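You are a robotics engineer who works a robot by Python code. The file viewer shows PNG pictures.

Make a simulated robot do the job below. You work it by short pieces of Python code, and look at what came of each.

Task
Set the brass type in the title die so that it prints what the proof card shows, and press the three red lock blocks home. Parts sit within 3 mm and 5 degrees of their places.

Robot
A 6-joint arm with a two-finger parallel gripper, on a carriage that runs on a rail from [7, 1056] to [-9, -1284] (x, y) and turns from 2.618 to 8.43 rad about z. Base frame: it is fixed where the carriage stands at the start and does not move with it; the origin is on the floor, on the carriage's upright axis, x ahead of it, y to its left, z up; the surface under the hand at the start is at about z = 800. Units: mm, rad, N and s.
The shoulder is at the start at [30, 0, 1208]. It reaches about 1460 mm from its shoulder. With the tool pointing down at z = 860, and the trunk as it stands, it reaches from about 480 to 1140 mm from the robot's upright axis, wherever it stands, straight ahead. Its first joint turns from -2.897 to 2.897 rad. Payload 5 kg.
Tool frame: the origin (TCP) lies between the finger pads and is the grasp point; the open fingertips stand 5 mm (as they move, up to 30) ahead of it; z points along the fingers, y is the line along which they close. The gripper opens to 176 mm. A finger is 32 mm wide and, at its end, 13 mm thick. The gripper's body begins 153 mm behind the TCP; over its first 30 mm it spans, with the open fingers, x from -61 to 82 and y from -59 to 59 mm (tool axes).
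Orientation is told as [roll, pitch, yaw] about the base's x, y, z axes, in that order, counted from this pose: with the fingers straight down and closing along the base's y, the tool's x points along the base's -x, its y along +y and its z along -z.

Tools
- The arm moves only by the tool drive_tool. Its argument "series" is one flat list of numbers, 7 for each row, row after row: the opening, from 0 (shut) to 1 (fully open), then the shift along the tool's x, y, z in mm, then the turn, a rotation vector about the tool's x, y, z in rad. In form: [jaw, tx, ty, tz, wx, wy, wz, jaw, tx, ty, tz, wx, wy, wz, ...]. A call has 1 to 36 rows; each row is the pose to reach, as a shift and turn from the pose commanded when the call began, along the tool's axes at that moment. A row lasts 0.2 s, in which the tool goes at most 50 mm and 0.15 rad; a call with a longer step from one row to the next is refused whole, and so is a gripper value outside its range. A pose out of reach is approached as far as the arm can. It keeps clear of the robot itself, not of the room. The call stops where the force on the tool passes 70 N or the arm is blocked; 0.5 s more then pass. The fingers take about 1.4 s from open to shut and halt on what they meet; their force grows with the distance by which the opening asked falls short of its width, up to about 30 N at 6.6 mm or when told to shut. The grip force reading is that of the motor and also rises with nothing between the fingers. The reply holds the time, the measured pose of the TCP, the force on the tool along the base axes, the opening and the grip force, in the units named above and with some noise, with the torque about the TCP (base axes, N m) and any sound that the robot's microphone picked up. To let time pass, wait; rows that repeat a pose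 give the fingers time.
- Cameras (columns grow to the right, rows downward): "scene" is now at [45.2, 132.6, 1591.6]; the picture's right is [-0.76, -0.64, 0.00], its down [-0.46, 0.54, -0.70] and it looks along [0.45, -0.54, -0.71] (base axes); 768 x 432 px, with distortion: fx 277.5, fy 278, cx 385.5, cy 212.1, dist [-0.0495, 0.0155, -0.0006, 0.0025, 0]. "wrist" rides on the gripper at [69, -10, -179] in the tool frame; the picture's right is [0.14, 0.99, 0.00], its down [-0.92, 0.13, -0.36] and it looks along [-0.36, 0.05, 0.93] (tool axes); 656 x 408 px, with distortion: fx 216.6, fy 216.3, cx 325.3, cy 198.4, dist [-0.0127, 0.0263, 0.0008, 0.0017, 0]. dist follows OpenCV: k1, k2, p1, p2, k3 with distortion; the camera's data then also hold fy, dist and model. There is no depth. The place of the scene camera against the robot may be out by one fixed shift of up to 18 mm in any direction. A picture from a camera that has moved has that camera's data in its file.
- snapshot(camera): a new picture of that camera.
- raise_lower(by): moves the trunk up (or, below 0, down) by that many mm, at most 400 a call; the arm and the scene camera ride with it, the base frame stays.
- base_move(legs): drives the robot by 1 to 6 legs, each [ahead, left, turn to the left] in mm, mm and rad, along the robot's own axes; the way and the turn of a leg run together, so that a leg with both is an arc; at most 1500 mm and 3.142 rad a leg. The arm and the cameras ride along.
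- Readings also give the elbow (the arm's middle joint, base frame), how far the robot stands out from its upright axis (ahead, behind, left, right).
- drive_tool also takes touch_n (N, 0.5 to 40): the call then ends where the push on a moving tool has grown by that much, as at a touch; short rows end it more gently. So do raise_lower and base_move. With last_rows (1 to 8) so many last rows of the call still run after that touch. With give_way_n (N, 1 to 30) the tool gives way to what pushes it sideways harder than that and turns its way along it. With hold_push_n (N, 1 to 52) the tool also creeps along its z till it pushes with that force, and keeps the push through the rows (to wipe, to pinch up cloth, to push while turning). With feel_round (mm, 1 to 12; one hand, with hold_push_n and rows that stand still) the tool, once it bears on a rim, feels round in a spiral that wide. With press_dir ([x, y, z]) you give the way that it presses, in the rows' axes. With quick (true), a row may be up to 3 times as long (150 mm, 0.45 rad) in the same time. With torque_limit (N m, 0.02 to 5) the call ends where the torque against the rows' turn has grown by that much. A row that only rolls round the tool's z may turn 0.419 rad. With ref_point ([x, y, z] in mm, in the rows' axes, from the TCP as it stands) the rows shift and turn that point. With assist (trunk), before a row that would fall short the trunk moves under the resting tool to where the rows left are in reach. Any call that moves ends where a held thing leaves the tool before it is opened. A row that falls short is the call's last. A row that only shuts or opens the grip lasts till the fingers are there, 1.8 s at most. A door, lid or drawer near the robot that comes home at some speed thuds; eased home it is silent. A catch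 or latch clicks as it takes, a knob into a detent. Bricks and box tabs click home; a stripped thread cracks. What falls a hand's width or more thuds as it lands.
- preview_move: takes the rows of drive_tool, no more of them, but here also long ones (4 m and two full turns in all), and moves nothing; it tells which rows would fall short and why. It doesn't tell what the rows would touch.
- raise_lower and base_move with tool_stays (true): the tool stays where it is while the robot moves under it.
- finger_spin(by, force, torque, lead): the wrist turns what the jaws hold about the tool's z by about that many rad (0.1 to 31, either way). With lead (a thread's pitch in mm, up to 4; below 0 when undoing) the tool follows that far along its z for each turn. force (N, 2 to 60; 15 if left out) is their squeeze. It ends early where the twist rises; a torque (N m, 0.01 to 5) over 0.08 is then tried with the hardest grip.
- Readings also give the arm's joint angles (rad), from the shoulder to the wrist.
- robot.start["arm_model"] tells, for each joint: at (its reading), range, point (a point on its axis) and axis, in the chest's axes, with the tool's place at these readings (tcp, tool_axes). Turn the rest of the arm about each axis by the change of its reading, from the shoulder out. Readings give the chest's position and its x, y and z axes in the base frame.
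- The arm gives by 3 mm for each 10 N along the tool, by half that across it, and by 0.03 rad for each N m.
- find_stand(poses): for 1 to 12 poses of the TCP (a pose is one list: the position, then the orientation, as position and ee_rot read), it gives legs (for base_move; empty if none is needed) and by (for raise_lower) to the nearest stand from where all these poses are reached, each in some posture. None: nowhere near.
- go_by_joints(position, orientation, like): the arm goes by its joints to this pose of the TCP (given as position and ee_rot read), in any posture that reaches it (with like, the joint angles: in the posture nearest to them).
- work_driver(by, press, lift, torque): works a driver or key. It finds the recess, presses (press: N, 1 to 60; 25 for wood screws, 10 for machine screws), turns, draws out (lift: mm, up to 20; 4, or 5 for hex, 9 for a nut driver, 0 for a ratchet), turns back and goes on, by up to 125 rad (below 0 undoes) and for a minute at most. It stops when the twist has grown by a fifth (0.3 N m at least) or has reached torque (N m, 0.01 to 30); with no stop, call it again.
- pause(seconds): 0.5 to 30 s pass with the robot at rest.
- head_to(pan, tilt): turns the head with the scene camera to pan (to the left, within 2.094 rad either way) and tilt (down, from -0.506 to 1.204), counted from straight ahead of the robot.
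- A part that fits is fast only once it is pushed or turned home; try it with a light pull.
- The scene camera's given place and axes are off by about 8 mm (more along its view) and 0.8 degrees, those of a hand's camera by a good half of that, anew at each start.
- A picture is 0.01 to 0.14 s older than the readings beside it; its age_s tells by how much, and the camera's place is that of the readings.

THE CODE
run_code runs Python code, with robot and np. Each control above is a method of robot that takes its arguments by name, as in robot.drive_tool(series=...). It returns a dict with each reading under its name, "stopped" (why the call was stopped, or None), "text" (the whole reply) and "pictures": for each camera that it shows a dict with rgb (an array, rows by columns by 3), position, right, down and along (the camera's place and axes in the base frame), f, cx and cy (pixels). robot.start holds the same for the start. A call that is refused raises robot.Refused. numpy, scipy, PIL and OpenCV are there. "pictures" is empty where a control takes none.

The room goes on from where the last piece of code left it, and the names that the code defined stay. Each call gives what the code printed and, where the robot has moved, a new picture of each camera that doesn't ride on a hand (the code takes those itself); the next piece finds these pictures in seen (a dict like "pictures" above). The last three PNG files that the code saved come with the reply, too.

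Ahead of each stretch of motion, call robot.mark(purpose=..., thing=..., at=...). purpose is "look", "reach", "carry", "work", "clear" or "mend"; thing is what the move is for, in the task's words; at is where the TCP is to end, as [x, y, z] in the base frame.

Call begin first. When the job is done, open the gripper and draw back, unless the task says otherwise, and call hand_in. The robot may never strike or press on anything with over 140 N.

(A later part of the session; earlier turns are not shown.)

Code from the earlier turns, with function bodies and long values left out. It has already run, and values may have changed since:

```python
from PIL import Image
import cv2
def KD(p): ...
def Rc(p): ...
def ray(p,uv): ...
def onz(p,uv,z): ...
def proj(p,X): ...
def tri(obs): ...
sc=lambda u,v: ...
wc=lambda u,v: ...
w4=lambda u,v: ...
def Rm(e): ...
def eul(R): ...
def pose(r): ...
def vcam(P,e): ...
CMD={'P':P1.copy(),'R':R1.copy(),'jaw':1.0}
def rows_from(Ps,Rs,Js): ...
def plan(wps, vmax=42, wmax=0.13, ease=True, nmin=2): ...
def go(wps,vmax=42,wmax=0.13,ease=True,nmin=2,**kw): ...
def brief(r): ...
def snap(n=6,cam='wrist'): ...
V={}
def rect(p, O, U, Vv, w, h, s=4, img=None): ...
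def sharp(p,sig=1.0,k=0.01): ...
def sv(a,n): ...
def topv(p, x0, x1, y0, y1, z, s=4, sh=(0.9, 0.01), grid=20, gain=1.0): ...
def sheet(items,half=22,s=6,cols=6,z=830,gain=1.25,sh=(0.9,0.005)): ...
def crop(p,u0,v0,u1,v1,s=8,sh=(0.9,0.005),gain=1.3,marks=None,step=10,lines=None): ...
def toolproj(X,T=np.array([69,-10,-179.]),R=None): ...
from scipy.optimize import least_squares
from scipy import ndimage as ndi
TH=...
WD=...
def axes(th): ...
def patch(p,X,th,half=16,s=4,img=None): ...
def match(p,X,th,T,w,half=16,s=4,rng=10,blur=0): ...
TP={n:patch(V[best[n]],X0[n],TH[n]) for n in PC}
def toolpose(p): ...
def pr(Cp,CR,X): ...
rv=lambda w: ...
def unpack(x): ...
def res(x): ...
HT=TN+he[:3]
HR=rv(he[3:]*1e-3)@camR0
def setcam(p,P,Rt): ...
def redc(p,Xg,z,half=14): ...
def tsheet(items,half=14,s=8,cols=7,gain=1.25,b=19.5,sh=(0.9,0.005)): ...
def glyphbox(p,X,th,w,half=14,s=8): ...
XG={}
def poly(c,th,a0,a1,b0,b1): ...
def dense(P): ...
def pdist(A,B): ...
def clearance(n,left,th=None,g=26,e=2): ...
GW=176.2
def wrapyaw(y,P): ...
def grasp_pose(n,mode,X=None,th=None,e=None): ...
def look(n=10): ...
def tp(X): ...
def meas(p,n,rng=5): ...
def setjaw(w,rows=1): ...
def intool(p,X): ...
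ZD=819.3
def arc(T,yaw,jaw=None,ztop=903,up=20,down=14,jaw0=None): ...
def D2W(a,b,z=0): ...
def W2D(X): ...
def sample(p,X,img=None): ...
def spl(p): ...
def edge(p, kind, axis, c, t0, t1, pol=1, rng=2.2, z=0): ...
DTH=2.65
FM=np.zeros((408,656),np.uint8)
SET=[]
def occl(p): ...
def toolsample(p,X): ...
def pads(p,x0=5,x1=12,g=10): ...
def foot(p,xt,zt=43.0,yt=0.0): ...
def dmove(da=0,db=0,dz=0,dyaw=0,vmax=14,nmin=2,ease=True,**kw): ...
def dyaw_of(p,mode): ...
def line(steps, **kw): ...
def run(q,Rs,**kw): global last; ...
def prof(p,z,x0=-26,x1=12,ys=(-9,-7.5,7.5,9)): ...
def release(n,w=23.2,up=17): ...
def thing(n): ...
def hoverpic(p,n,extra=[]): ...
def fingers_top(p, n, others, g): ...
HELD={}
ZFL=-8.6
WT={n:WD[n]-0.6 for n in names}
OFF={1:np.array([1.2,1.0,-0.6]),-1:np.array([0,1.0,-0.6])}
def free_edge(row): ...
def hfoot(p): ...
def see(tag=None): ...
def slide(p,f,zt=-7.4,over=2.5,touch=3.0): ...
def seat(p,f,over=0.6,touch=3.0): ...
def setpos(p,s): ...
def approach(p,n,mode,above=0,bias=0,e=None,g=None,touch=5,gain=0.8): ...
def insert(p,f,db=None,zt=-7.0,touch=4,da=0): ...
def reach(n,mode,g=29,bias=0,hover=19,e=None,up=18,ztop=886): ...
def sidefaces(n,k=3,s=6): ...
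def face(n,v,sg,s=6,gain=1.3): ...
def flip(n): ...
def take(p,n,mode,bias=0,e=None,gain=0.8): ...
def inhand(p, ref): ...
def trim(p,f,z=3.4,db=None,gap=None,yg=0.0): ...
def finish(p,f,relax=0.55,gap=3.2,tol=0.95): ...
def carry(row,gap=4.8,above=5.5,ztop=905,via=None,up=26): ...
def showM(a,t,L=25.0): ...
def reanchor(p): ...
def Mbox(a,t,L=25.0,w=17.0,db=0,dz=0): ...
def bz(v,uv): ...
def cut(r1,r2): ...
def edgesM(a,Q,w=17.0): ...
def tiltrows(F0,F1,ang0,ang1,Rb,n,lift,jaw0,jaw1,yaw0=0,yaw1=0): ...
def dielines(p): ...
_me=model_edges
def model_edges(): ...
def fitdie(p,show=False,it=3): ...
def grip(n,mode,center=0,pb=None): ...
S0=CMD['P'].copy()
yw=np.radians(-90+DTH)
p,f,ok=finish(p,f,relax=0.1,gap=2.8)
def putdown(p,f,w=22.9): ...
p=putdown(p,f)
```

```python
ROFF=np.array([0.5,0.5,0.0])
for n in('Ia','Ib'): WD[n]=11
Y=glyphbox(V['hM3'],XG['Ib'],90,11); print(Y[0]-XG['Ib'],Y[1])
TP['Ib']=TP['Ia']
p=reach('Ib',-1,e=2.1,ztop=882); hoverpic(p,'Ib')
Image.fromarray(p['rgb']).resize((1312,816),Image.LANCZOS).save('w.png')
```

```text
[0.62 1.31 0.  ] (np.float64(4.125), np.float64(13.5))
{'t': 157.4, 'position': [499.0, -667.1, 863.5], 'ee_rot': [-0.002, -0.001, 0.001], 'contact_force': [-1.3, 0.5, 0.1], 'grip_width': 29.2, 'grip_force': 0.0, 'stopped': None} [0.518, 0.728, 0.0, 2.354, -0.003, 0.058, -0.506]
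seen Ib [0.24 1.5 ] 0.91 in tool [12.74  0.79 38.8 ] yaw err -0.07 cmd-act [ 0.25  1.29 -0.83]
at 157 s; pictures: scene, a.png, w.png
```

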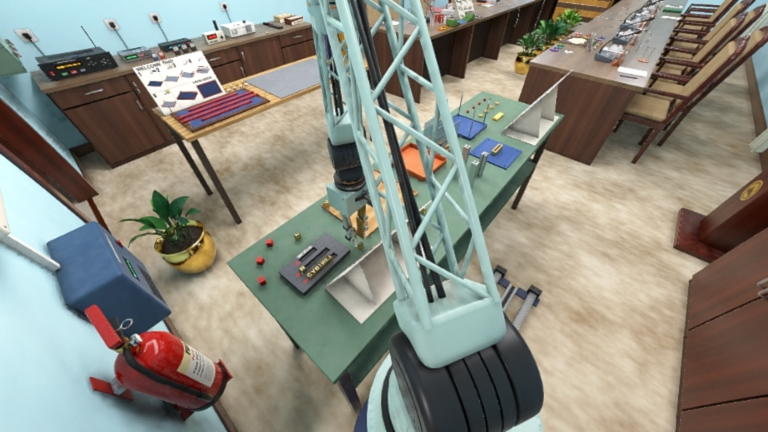

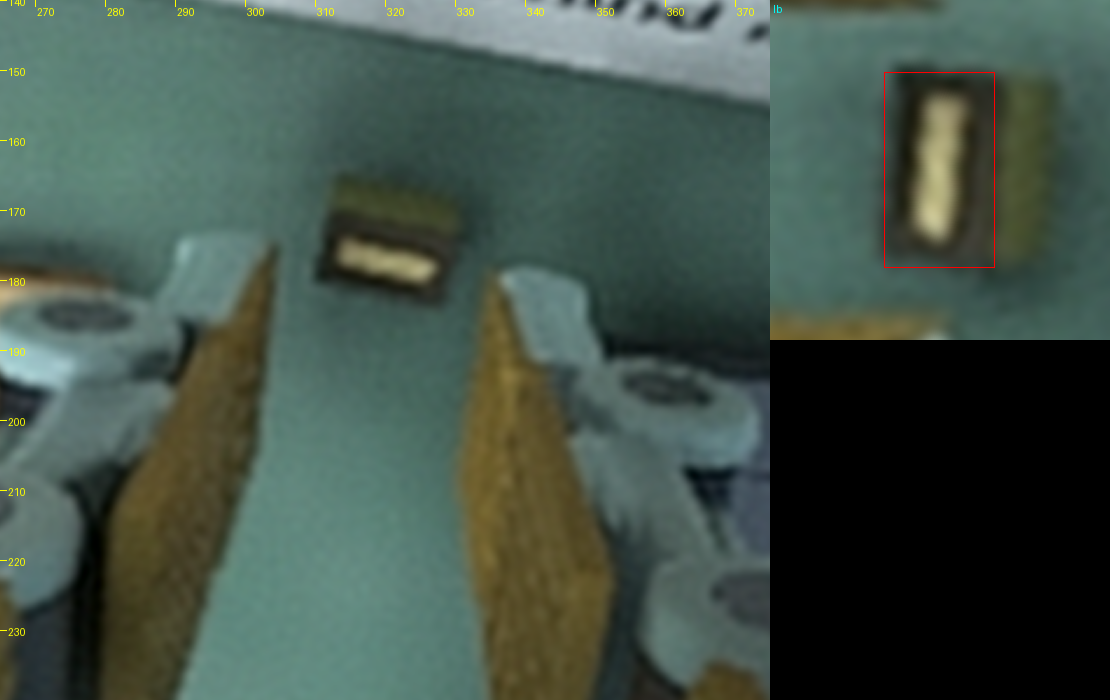

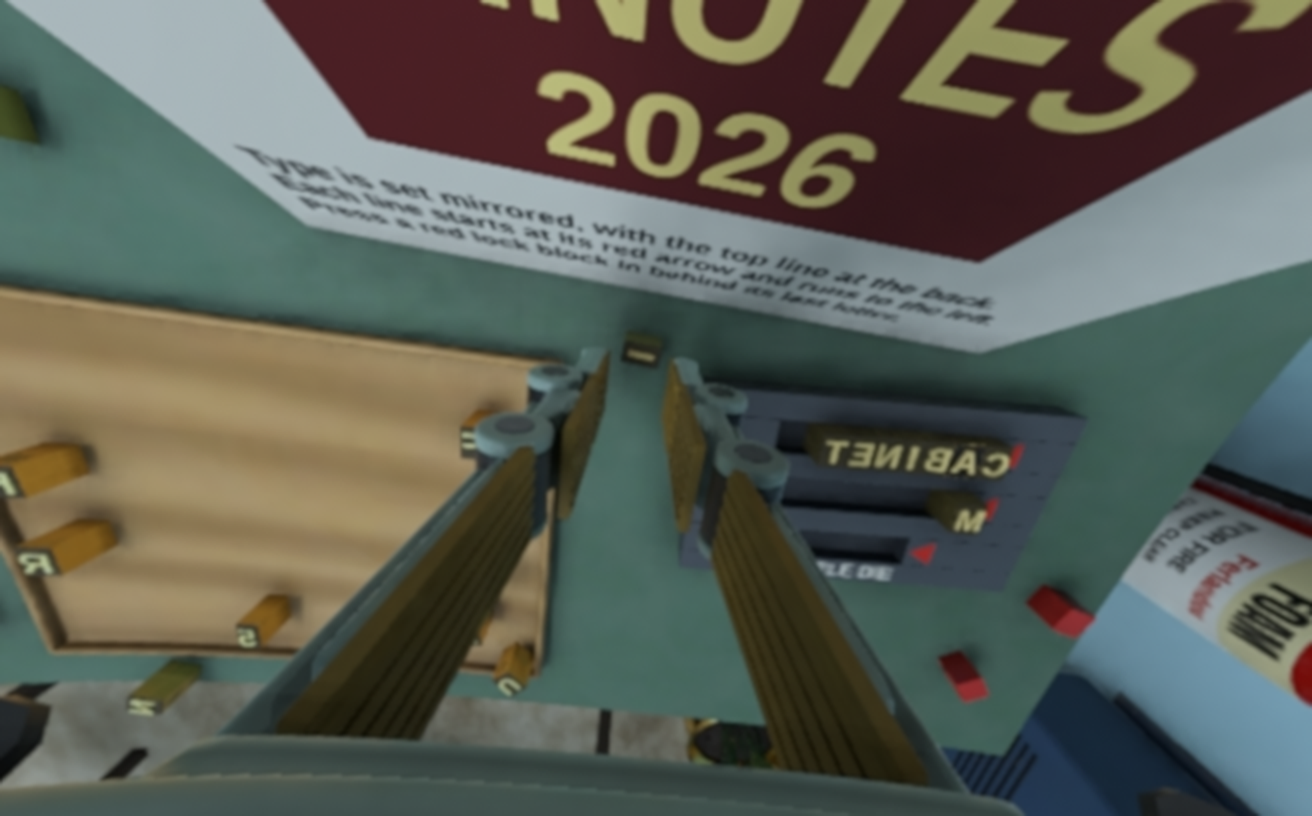

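```python
TH['Ib']=85.5
p=take(p,'Ib',-1,e=2.1)
OFF[-1]=np.array([0.3,0.2,-0.4])
p,f=carry(2,ztop=898,up=34)
```

```text
{'t': 158.7, 'position': [498.0, -666.9, 843.2], 'ee_rot': [0.0, -0.001, -0.076], 'contact_force': [0.4, -0.7, -0.1], 'grip_width': 29.2, 'grip_force': 0.0, 'stopped': None} [0.518, 0.766, 0.0, 2.351, -0.007, 0.024, -0.426]
in tool [13.17  0.19 17.69] 0.95
{'t': 159.7, 'position': [497.9, -666.9, 843.2], 'ee_rot': [0.0, -0.001, -0.076], 'contact_force': [1.3, -0.6, 0.6], 'grip_width': 20.2, 'grip_force': 29.5, 'stopped': None} [0.52, 0.766, 0.0, 2.353, -0.005, 0.023, -0.428]
held Ib [13.04  0.36 18.19] 0.85 [17.81 18.67 18.6  17.69]
{'t': 162.9, 'position': [553.9, -501.3, 867.3], 'ee_rot': [-0.001, 0.003, -1.521], 'contact_force': [-0.1, -0.2, 0.0], 'grip_width': 20.2, 'grip_force': 29.8, 'stopped': None} [0.194, 0.721, 0.0, 2.356, 0.021, 0.066, 1.312]
foot a,b,z [-27.56  -0.48   5.45] gap 5.29 dyaw -6.4 tilt [-1.12  3.42] cmd-act [ 0.93  0.55 -0.31] n 59 11 rms 0.13
at 163 s; pictures: scene, b.png
```

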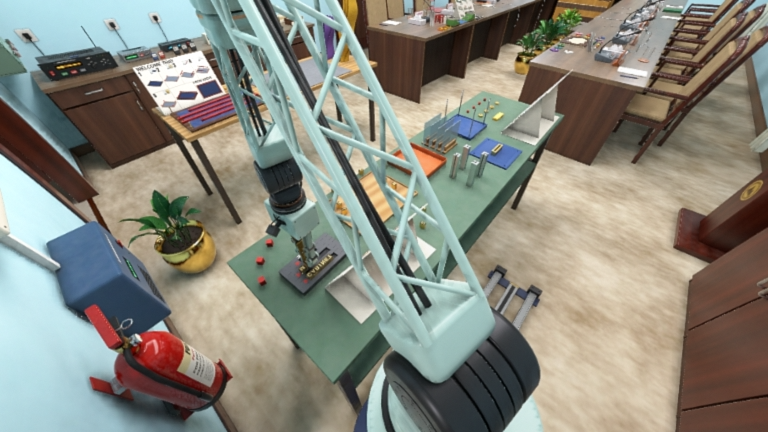

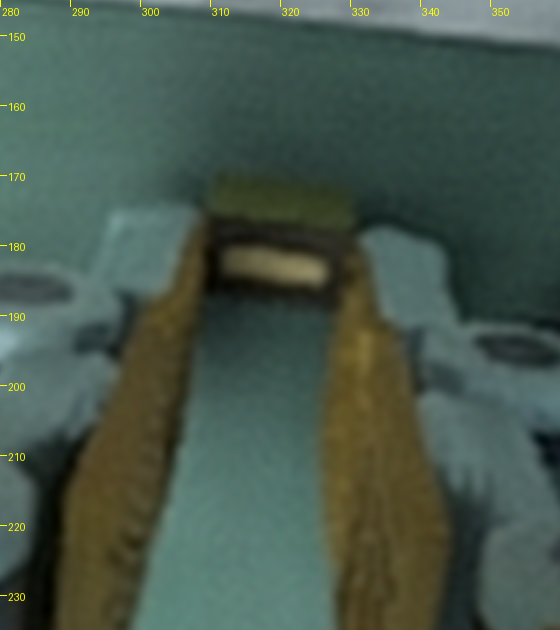

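```python
p,f,ok=finish(p,f,relax=0.4,gap=3.0); print(ok)
```

```text
db 0.08 [0.1, 0.3, 0.0] [0.19, 0.724, 0.0, 2.36, 0.017, 0.059, 1.321]
foot a,b,z [-25.47  -0.62   3.55] gap 3.19 dyaw -7.1 tilt [-1.58  4.01] cmd-act [ 1.14  0.74 -0.34] n 58 12 rms 0.16
force [0.1, 1.3, -0.4]
foot a,b,z [-25.17   0.07  -7.27] gap 2.90 dyaw -7.5 tilt [-2.77  3.17] cmd-act [ 0.81  0.5  -0.09] n 59 12 rms 0.13
STOPPED stopped in row 5: the force on the tool changed by as much as was asked; the commanded pose now lies on the row's line, as far along as the tool got
force [-0.3, -1.4, -0.4]
foot a,b,z [-22.03   0.17  -7.37] gap -0.25 dyaw -7.5 tilt [-3.42  2.81] cmd-act [ 1.35  0.37 -0.12] n 59 11 rms 0.13
True
at 167 s; pictures: scene, a.png
```

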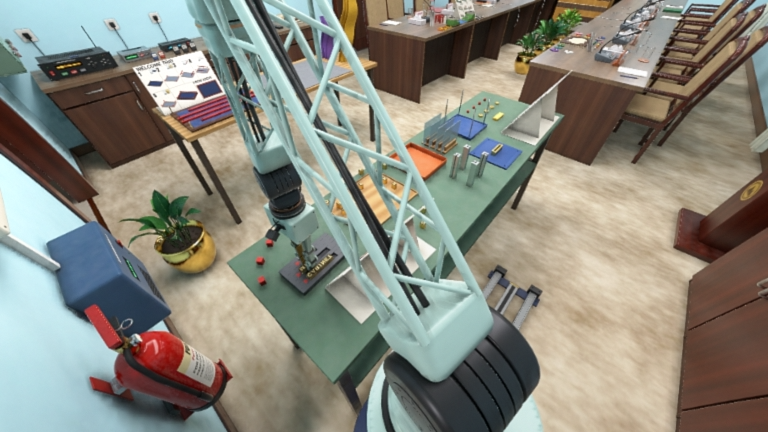

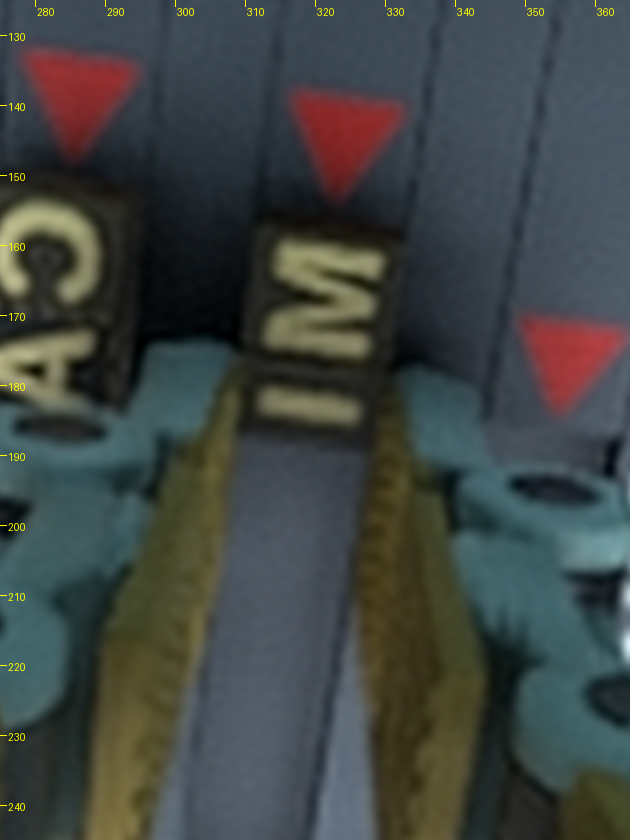

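```python
p=putdown(p,f)
ROFF=np.array([1.5,0.0,0.0])
p=reach('Na',1,e=2.4); hoverpic(p,'Na',['0','6'])
```

```text
force [0.8, -0.1, -0.6]
open 22.8 [-0.2, -0.7, 0.6]
set Ib a -22.33 b 0.20 c 0.96 tips [-35.16  36.27   3.86]
{'t': 171.5, 'position': [767.2, -967.5, 862.3], 'ee_rot': [0.005, 0.008, -0.245], 'contact_force': [-0.1, 0.5, 0.5], 'grip_width': 28.3, 'grip_force': 0.0, 'stopped': None} [0.661, 1.025, 0.0, 1.361, 0.0, 0.763, -0.408]
seen Na [0.22 0.74] 0.9 in tool [-11.77   0.71  38.09] yaw err 0.01 cmd-act [ 2.94  0.56 -0.18]
at 171 s; pictures: scene, b.png, a.png
```

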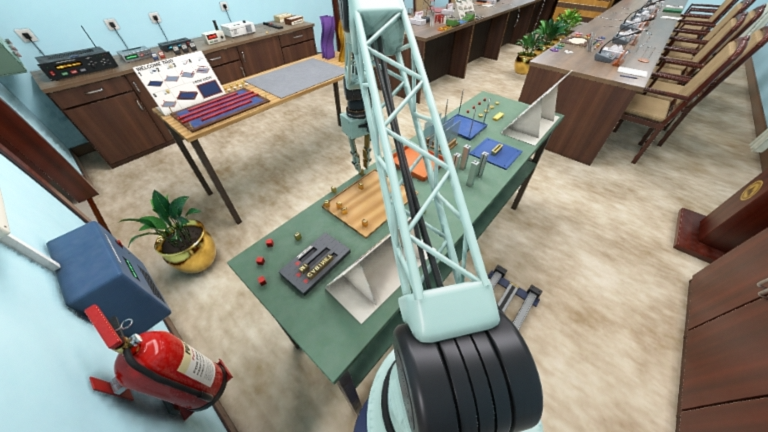

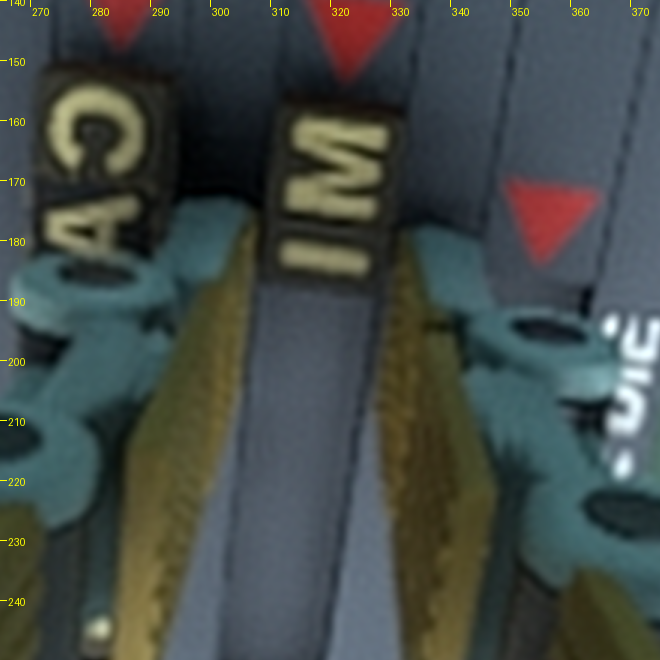

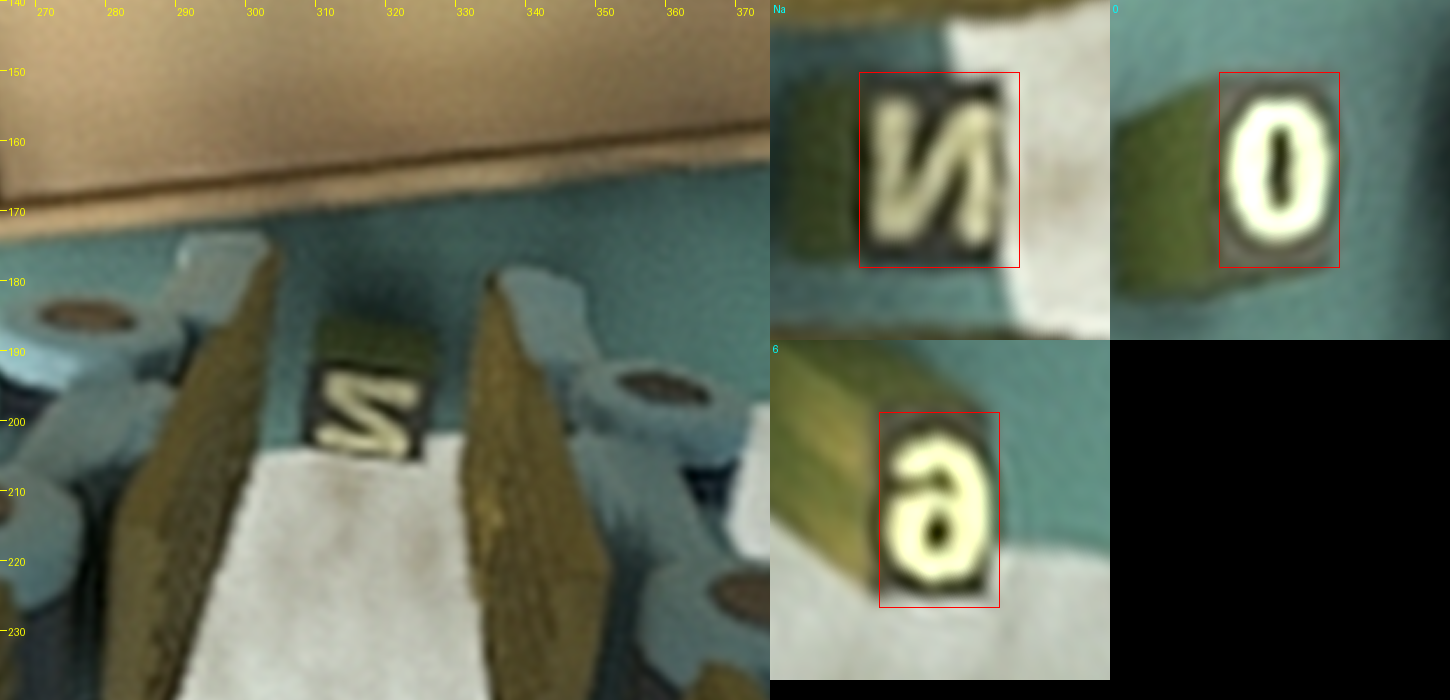

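```python
TP['Na']=TP['Nb']
p=take(p,'Na',1,e=2.6)
OFF[1]=np.array([0.5,0.2,-0.3])
p,f=carry(2,ztop=894,up=24)
```

```text
{'t': 173.0, 'position': [768.5, -967.1, 843.4], 'ee_rot': [0.0, 0.003, -0.244], 'contact_force': [0.3, -0.1, -0.2], 'grip_width': 28.3, 'grip_force': 0.0, 'stopped': None} [0.66, 1.045, 0.0, 1.363, 0.0, 0.737, -0.405]
in tool [-7.86 -0.67 17.24] 0.51
{'t': 173.8, 'position': [768.5, -967.1, 843.5], 'ee_rot': [0.0, 0.003, -0.244], 'contact_force': [-1.2, 0.8, 0.5], 'grip_width': 20.0, 'grip_force': 29.6, 'stopped': None} [0.66, 1.045, 0.0, 1.363, -0.002, 0.737, -0.405]
held Na [-8.32  0.07 18.03] 0.49 [17.31 18.97 18.6  17.24]
{'t': 177.8, 'position': [554.2, -509.8, 865.8], 'ee_rot': [0.002, 0.0, 1.613], 'contact_force': [-0.1, -0.6, -0.9], 'grip_width': 20.0, 'grip_force': 29.5, 'stopped': None} [0.208, 0.724, 0.0, 2.353, -0.007, 0.066, -1.805]
foot a,b,z [-40.12  -0.19   4.28] gap 4.79 dyaw 2.3 tilt [0.93 0.72] cmd-act [0.46 0.37 0.92] n 71 17 rms 0.12
at 178 s; pictures: scene, b.png
```

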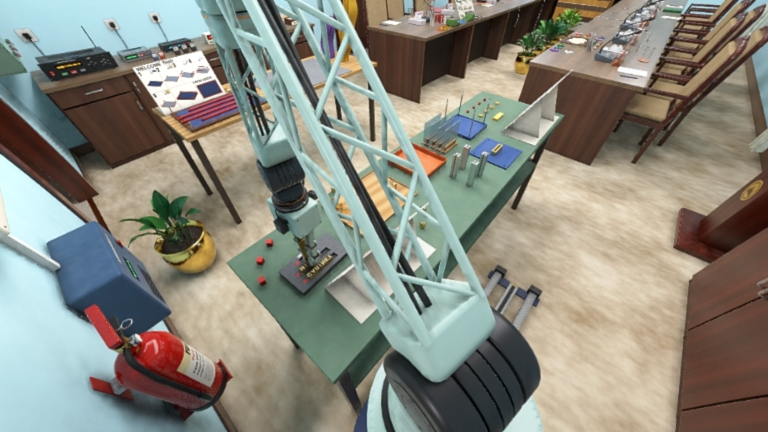

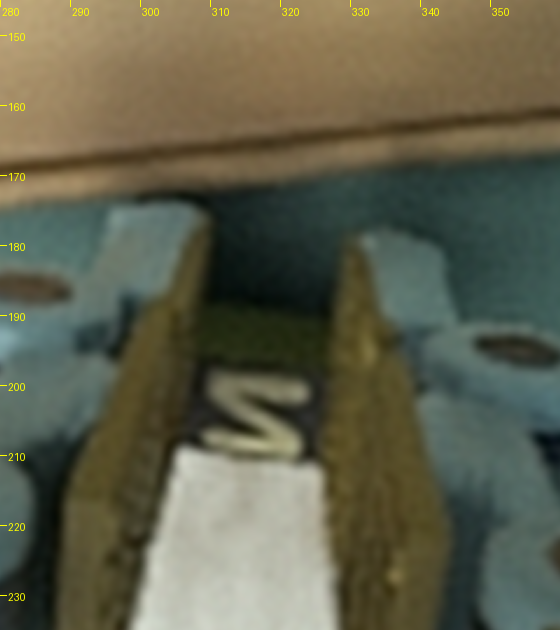

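```python
def remeasure(p):
    n=HELD['n']; X=p['P']+p['R']@np.array([HELD['x'],0,HELD['z']]); Y,c=match(p,X,DTH,TP[n],WD[n]-1,rng=3.5); t=intool(p,Y); print('in hand',t,round(c,2))
    if c>0.8: HELD['x']=t[0]
HELD['z']=18.5; remeasure(p); f=hfoot(p); f[1]-=36
p,f,ok=finish(p,f,relax=0.2,gap=3.0); print(ok)
```

```text
in hand [-8.87 -0.14 18.5 ] 0.97
db -0.01 [-0.2, 0.3, -0.5] [0.206, 0.723, 0.0, 2.354, -0.014, 0.065, -1.796]
foot a,b,z [-38.78  -0.26   4.3 ] gap 3.45 dyaw 2.3 tilt [1.55 0.87] cmd-act [0.9  0.4  0.11] n 72 17 rms 0.11
force [0.1, -0.1, -0.2]
foot a,b,z [-38.77   0.09  -6.91] gap 3.44 dyaw 2.1 tilt [0.72 0.97] cmd-act [0.89 0.3  0.02] n 71 17 rms 0.11
STOPPED stopped in row 5: the force on the tool changed by as much as was asked; the commanded pose now lies on the row's line, as far along as the tool got
force [0.3, -0.6, -0.1]
foot a,b,z [-36.18   0.38  -7.62] gap 0.85 dyaw 1.9 tilt [1.02 1.47] cmd-act [ 2.38 -0.    0.23] n 72 17 rms 0.11
True
at 181 s; pictures: scene, a.png
```

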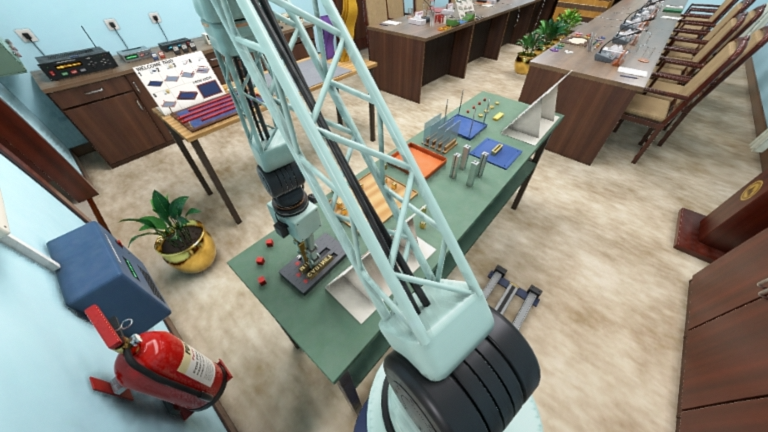

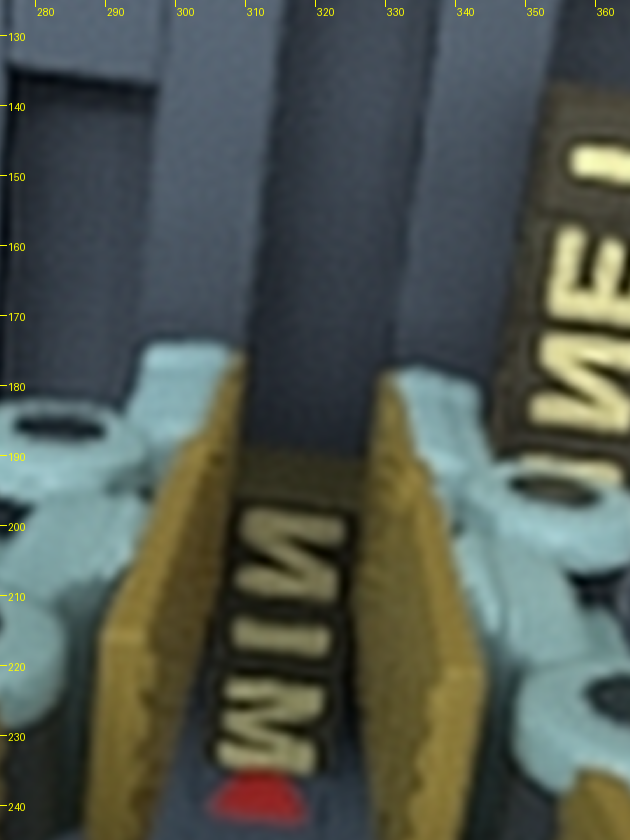

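```python
p=putdown(p,f); print([ (s['n'],np.round(setpos(p,s),2)) for s in SET if s['row']==2])
ROFF=np.array([1.5,1.0,0.0])
p=reach('U',-1,e=2.6); hoverpic(p,'U',['Eb','Tb','6'])
```

```text
force [0.5, -0.4, 0.7]
open 23.1 [-0.4, 0.2, 0.1]
set Na a -36.15 b -0.42 c 0.95 tips [-45.09  35.65   4.86]
[('M', array([-8.4 ,  0.69,  0.86])), ('Ib', array([-22.81,   0.29,   0.98])), ('Na', array([-36.15,  -0.42,   0.95]))]
{'t': 185.5, 'position': [725.3, -720.4, 867.4], 'ee_rot': [-0.002, -0.002, 2.266], 'contact_force': [0.5, -1.2, -0.1], 'grip_width': 28.9, 'grip_force': 0.0, 'stopped': None} [0.436, 0.852, 0.0, 1.831, 0.005, 0.461, -2.702]
seen U [1.02 0.89] 0.93 in tool [ 8.36 -0.66 36.72] yaw err 0.19 cmd-act [0.72 3.04 1.27]
at 185 s; pictures: scene, b.png, a.png
```

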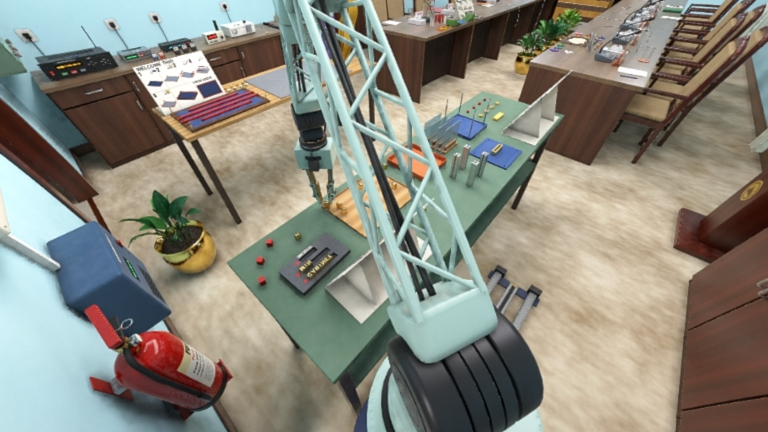

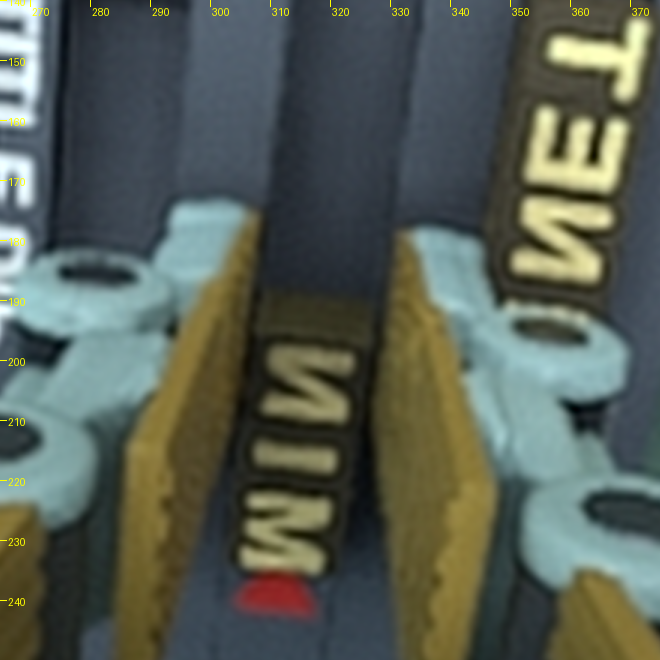

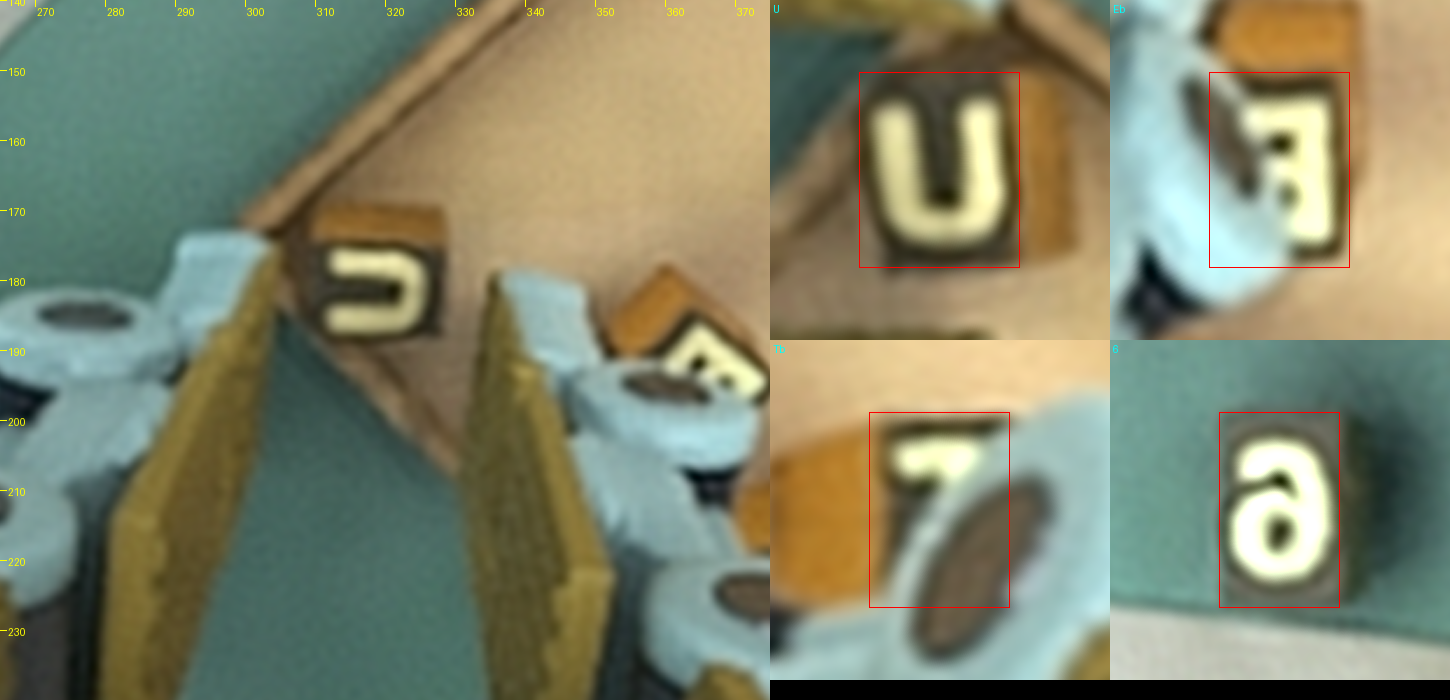

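```python
sh=meas(p,'U')[0]-XG['U']
TH['U']=-134.5; YU=glyphbox(p,XG['U']+sh,TH['U'],16)[0]; TP['U']=patch(p,YU,TH['U']); print(YU-sh-XG['U'])
Y6=glyphbox(p,XG['6']+sh,TH['6'],12)[0]; TP['6']=patch(p,Y6,TH['6']); print(Y6-sh-XG['6'])
sv(tsheet([('U',p,YU,TH['U'],15),('6',p,Y6,TH['6'],12)]),'a.png')
p=take(p,'U',-1,e=2.7)
WT['U']=15.0
OFF[-1]=np.array([1.5,0.4,0.0])
p,f=carry(2,ztop=896,up=22)
```

```text
Traceback (most recent call last):
  File "code88", line 3, in <module>
    TH['U']=-134.5; YU=glyphbox(p,XG['U']+sh,TH['U'],16)[0]; TP['U']=patch(p,YU,TH['U']); print(YU-sh-XG['U'])
                       ~~~~~~~~^^^^^^^^^^^^^^^^^^^^^^^^^
  File "code18", line 12, in glyphbox
    u0,u1,v0,v1=uu[m].min(),uu[m].max(),vv[m].min(),vv[m].max()
                ~~~~~~~~~^^
ValueError: zero-size array to reduction operation minimum which has no identity
at 185 s; pictures: none, as the robot has not moved
```

```python
def glyphbox(p,X,th,w,half=14,s=8):
    key=('sh',(0.9,0.005))
    if key not in p: p[key]=sharp(p,0.9,0.005)
    a=patch(p,X,th,half,s,p[key]); g=(a[...,1]+a[...,2])/2
    yy,xx=np.mgrid[:g.shape[0],:g.shape[1]]; uu=(xx+.5)/s-half; vv=(yy+.5)/s-half
    inn=(abs(uu)<w/2-1)&(abs(vv)<8.5)
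    hi=np.percentile(g[inn],95); lo=np.percentile(g[inn],10)
    m=(g>(hi+lo)/2)&(a[...,1]>a[...,0]*0.92)&(a[...,1]>a[...,2]+12)&(abs(uu)<w/2+0.8)&(abs(vv)<9.8)
    m=ndi.binary_opening(m,iterations=2); L,k=ndi.label(m)
    keep=[i+1 for i in range(k) if (L[inn]==i+1).sum()>200]; m=np.isin(L,keep)
    u0,u1,v0,v1=uu[m].min(),uu[m].max(),vv[m].min(),vv[m].max()
    rt,dn=axes(th); return np.array(X)+rt*(u0+u1)/2+dn*(v0+v1)/2,(u1-u0,v1-v0)
YU,sz=glyphbox(p,XG['U']+sh,TH['U'],16); print(YU-sh-XG['U'],sz); assert np.linalg.norm(YU-sh-XG['U'])<1.5
TP['U']=patch(p,YU,TH['U'])
Y6=glyphbox(p,XG['6']+sh,TH['6'],12)[0]; TP['6']=patch(p,Y6,TH['6']); print(Y6-sh-XG['6'])
sv(tsheet([('U',p,YU,TH['U'],15),('6',p,Y6,TH['6'],12)]),'a.png')
p=take(p,'U',-1,e=2.7)
WT['U']=15.0
OFF[-1]=np.array([1.5,0.4,0.0])
p,f=carry(2,ztop=896,up=22)
```

```text
[-0.04 -0.31  0.  ] (np.float64(12.0), np.float64(13.375))
[-0.5   0.01  0.  ]
{'t': 187.0, 'position': [724.5, -718.7, 849.6], 'ee_rot': [-0.001, -0.002, 2.365], 'contact_force': [0.4, -0.1, -0.6], 'grip_width': 28.9, 'grip_force': 0.1, 'stopped': None} [0.436, 0.874, 0.0, 1.834, 0.003, 0.435, -2.793]
in tool [10.14  0.56 18.63] 0.97
{'t': 187.9, 'position': [724.5, -718.7, 849.6], 'ee_rot': [-0.001, -0.002, 2.365], 'contact_force': [-0.5, -0.4, -0.3], 'grip_width': 19.9, 'grip_force': 29.6, 'stopped': None} [0.436, 0.874, 0.0, 1.834, 0.005, 0.433, -2.793]
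held U [10.19  0.1  18.81] 0.96 [18.62 19.39 18.6  18.64]
{'t': 195.1, 'position': [556.2, -528.1, 867.9], 'ee_rot': [-0.002, 0.001, -1.523], 'contact_force': [-0.6, 0.0, 0.2], 'grip_width': 19.9, 'grip_force': 29.4, 'stopped': None} [0.241, 0.721, 0.0, 2.342, 0.014, 0.08, 1.278]
foot a,b,z [-57.22   0.18   5.42] gap 6.06 dyaw -1.9 tilt [-2.27  3.43] cmd-act [2.9  0.1  0.11] n 58 13 rms 0.15
at 195 s; pictures: scene, a.png, b.png
```

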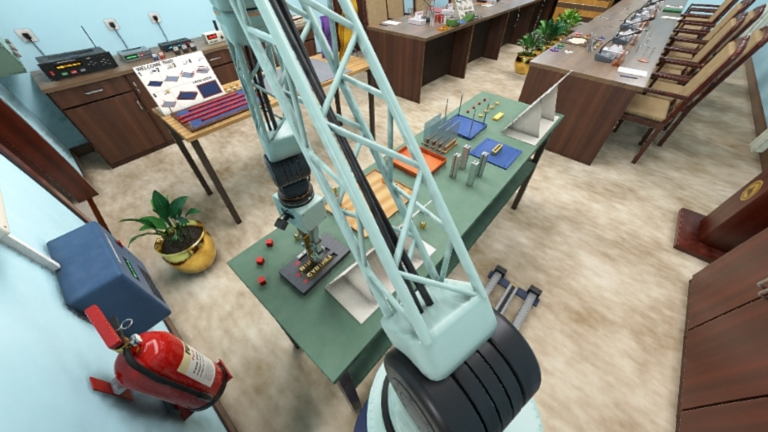

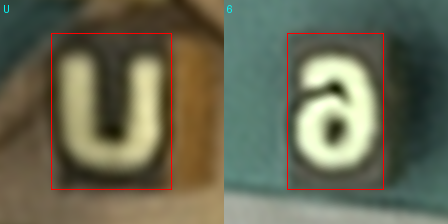

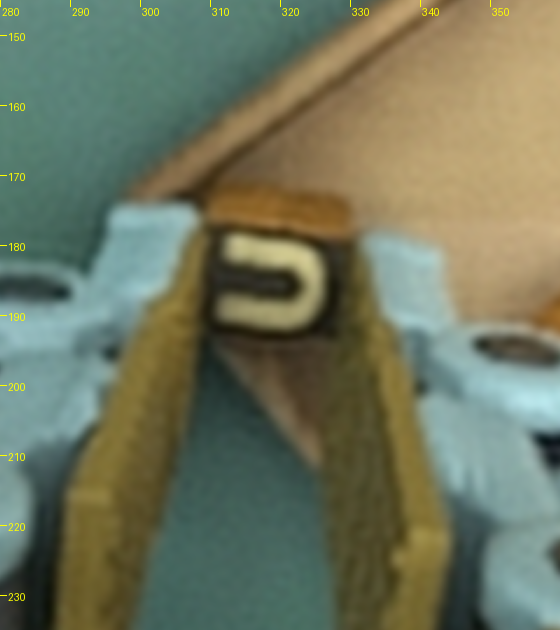

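```python
p,f,ok=finish(p,f,relax=0.1,gap=3.0); print(ok)
```

```text
db -0.28 [-0.2, -0.7, -0.5] [0.236, 0.724, 0.0, 2.344, 0.005, 0.077, 1.293]
foot a,b,z [-53.92   0.01   3.54] gap 2.75 dyaw -2.1 tilt [-3.7   3.15] cmd-act [ 2.64 -0.07  0.07] n 59 14 rms 0.13
force [-0.7, 0.1, -1.1]
foot a,b,z [-53.69   0.1   -7.4 ] gap 2.53 dyaw -2.5 tilt [-4.77  4.79] cmd-act [ 2.49 -0.22  0.49] n 63 18 rms 0.12
STOPPED stopped in row 6: the force on the tool changed by as much as was asked; the commanded pose now lies on the row's line, as far along as the tool got
force [0.3, -1.9, -1.4]
foot a,b,z [-50.36  -0.37  -6.47] gap -0.80 dyaw -2.6 tilt [-1.85  2.74] cmd-act [ 3.89  0.37 -0.47] n 59 15 rms 0.14
True
at 199 s; pictures: scene, a.png
```

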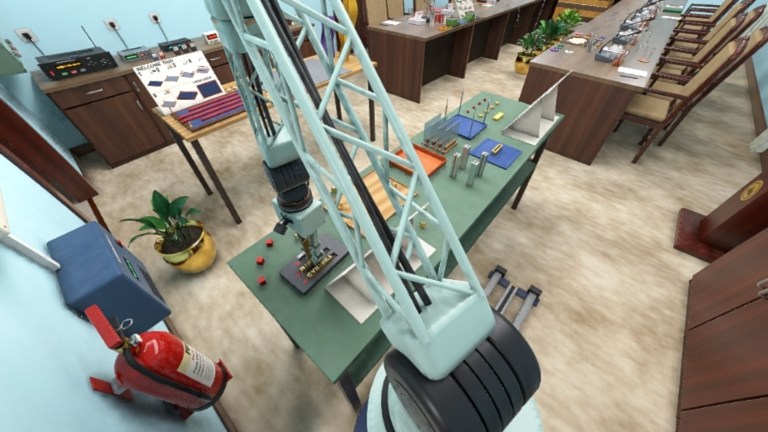

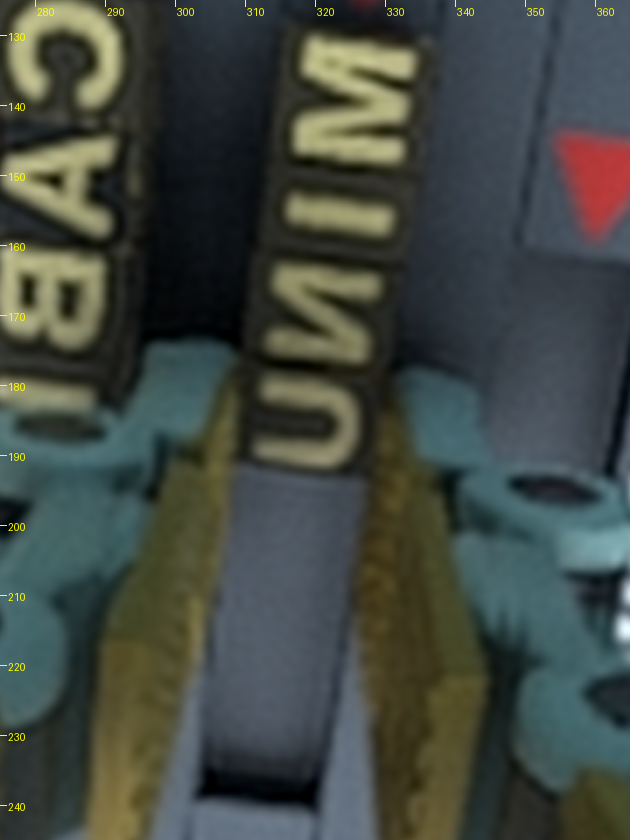

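```python
for g in(25,27,29):
    print(g,[(e,clearance('Tb',['Tb','Eb'],g=g,e=e)[0]) for e in(1.2,1.6,2,2.4)])
p=putdown(p,f); print([ (s['n'],np.round(setpos(p,s),2)) for s in SET if s['row']==2])
ROFF=np.array([1.5,3.5,0.0])
p=reach('Tb',-1,e=1.8,g=28); hoverpic(p,'Tb',['F'])
```

```text
25 [(1.2, 1.8), (1.6, 1.6), (2, 1.4), (2.4, 1.2)]
27 [(1.2, 2.7), (1.6, 2.5), (2, 2.2), (2.4, 2.0)]
29 [(1.2, 3.5), (1.6, 3.3), (2, 3.1), (2.4, 2.8)]
force [0.0, -3.4, -1.0]
open 23.1 [0.1, 0.4, 0.0]
set U a -50.45 b 0.27 c 0.88 tips [-60.3   36.32   3.99]
[('M', array([-8.47,  0.57,  0.86])), ('Ib', array([-22.62,   0.54,   0.98])), ('Na', array([-35.85,  -0.3 ,   0.97])), ('U', array([-50.45,   0.27,   0.89]))]
{'t': 203.2, 'position': [659.0, -750.9, 867.4], 'ee_rot': [0.007, 0.0, -0.489], 'contact_force': [-0.2, 0.4, -0.8], 'grip_width': 28.1, 'grip_force': 0.1, 'stopped': None} [0.515, 0.817, 0.0, 1.943, 0.016, 0.382, -0.033]
seen Tb [0.88 0.95] 0.93 in tool [11.9   0.59 36.89] yaw err -0.09 cmd-act [0.68 4.82 1.13]
at 203 s; pictures: scene, b.png, a.png
```

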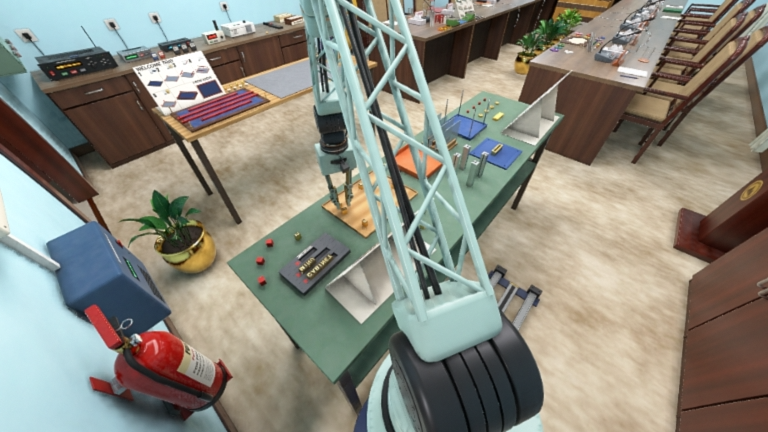

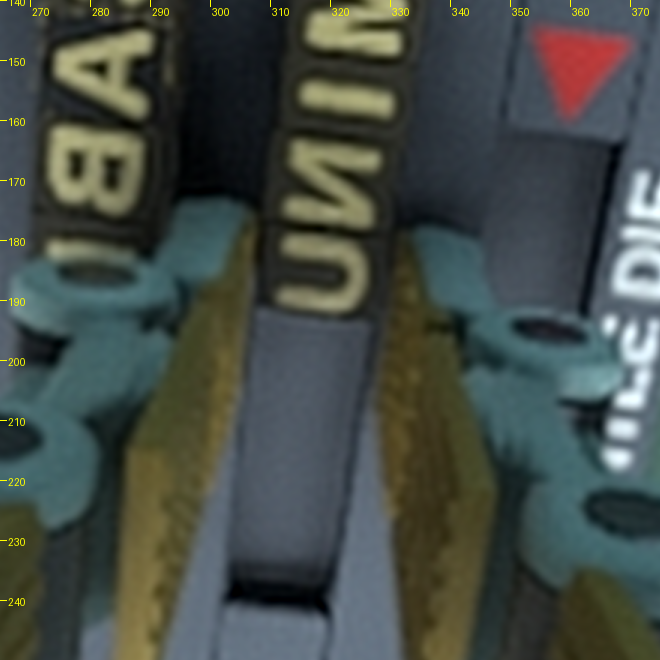

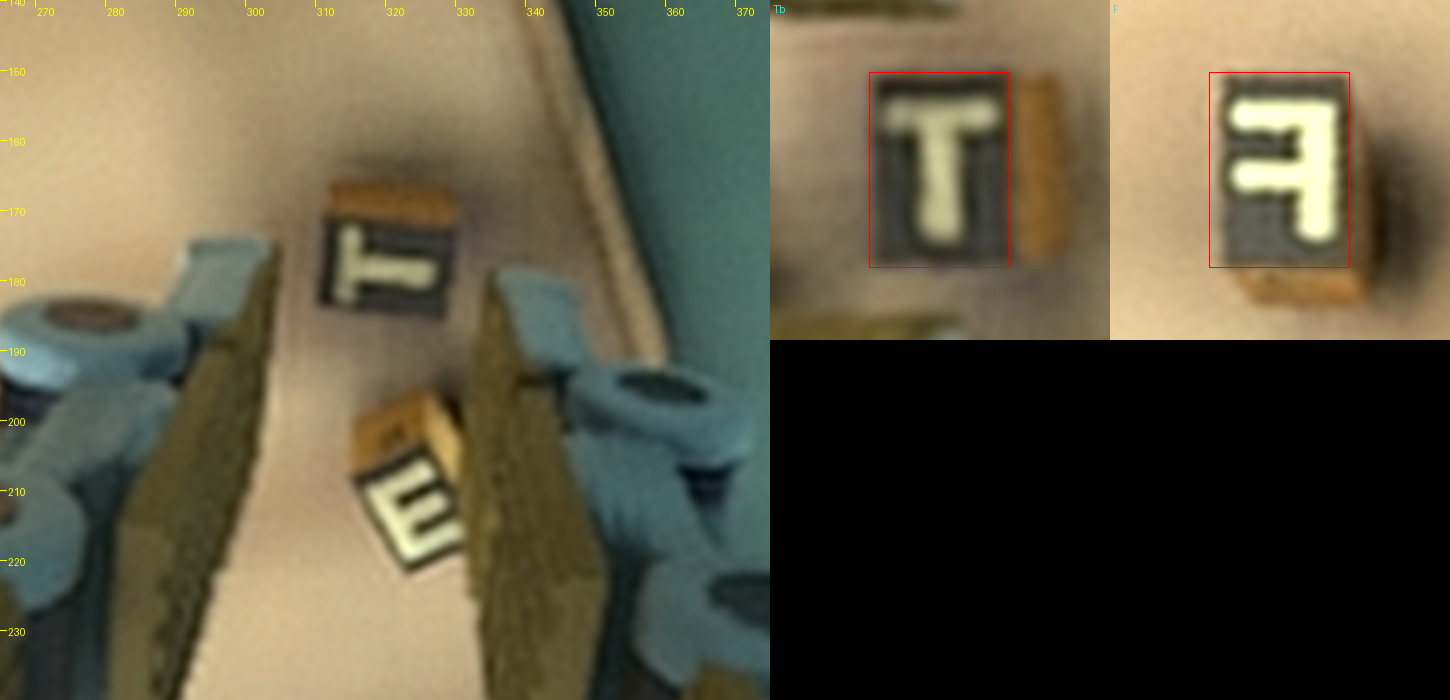

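```python
sh=meas(p,'Tb')[0]-XG['Tb']; print('Eb',meas(p,'Eb')[0]-XG['Eb']-sh,meas(p,'Eb')[1])
print([(e,clearance('Tb',['Tb','Eb'],g=20,e=e)[0]) for e in(0.5,1,1.4,1.8)])
print([intool(p,np.r_[c,829]+sh) for c in poly(XG['Eb'],TH['Eb'],-7,7,-10,10)],intool(p,XG['Tb']+sh))
p=take(p,'Tb',-1,e=1.3,gain=0.9)
print('Eb',meas(p,'Eb')[0]-XG['Eb']-(meas(p,'Tb')[0]-XG['Tb']),meas(p,'Eb')[1])
OFF[-1]=np.array([3.6,0.2,0.0])
p,f=carry(2,ztop=896,up=22)
```

```text
Eb [-0.12 -0.07  0.  ] 0.8852775
[(0.5, 0.2), (1, -1.0), (1.4, -1.0), (1.8, -1.0)]
[array([-30.16,  21.47,  38.17]), array([-37.97,   9.86,  38.09]), array([-21.37,  -1.3 ,  38.05]), array([-13.56,  10.32,  38.12])] [11.9   0.59 36.89]
{'t': 204.5, 'position': [658.8, -747.3, 848.2], 'ee_rot': [0.006, -0.001, -0.489], 'contact_force': [0.2, -0.1, -0.1], 'grip_width': 28.1, 'grip_force': 0.0, 'stopped': None} [0.511, 0.841, 0.0, 1.946, 0.016, 0.354, -0.028]
in tool [10.11 -0.87 19.13] 0.9
{'t': 205.5, 'position': [658.8, -747.3, 847.8], 'ee_rot': [0.006, -0.001, -0.489], 'contact_force': [-0.1, 0.2, -0.1], 'grip_width': 19.8, 'grip_force': 29.5, 'stopped': None} [0.511, 0.841, 0.0, 1.946, 0.016, 0.354, -0.03]
held Tb [ 9.97  0.28 18.54] 0.87 [18.85 17.59 18.6  19.13]
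Eb [-0.72 -1.15  0.  ] 0.81177264
{'t': 208.2, 'position': [555.5, -540.9, 867.6], 'ee_rot': [-0.002, -0.001, -1.528], 'contact_force': [0.2, 1.1, -0.3], 'grip_width': 19.8, 'grip_force': 29.7, 'stopped': None} [0.262, 0.723, 0.0, 2.337, 0.0, 0.084, 1.272]
foot a,b,z [-69.54  -0.87   5.36] gap 4.74 dyaw 0.7 tilt [-1.59  2.15] cmd-act [3.63 1.01 0.16] n 56 13 rms 0.12
at 208 s; pictures: scene, b.png
```

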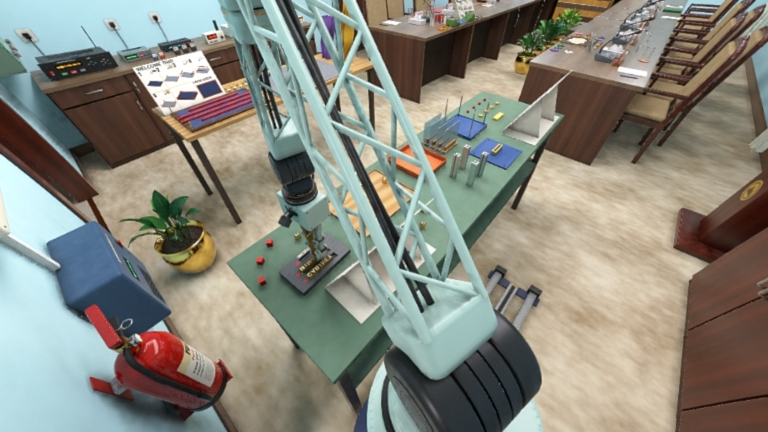

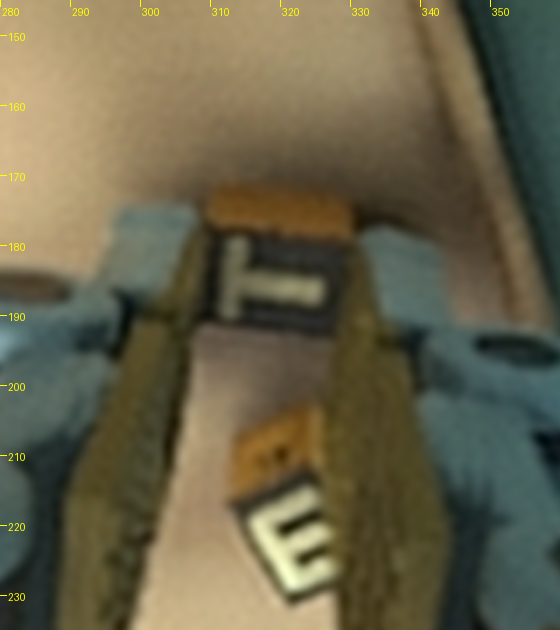

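```python
p,f,ok=finish(p,f,relax=0.4,gap=3.0); print(ok)
```

```text
db 0.47 [0.0, -0.4, -0.3] [0.258, 0.726, 0.0, 2.339, -0.007, 0.079, 1.283]
foot a,b,z [-67.49  -0.02   3.47] gap 2.68 dyaw 1.0 tilt [-1.21  1.53] cmd-act [3.29 0.65 0.19] n 57 12 rms 0.10
force [-0.9, 0.0, 0.5]
foot a,b,z [-67.42   0.21  -7.58] gap 2.62 dyaw 0.2 tilt [-1.22  1.66] cmd-act [3.22 0.43 0.76] n 62 15 rms 0.09
STOPPED stopped in row 6: the force on the tool changed by as much as was asked; the commanded pose now lies on the row's line, as far along as the tool got
force [-0.5, -1.1, 0.4]
foot a,b,z [-65.02   0.24  -6.71] gap 0.21 dyaw 0.9 tilt [0.53 1.01] cmd-act [ 5.7   0.48 -0.11] n 61 15 rms 0.11
True
at 212 s; pictures: scene, a.png
```

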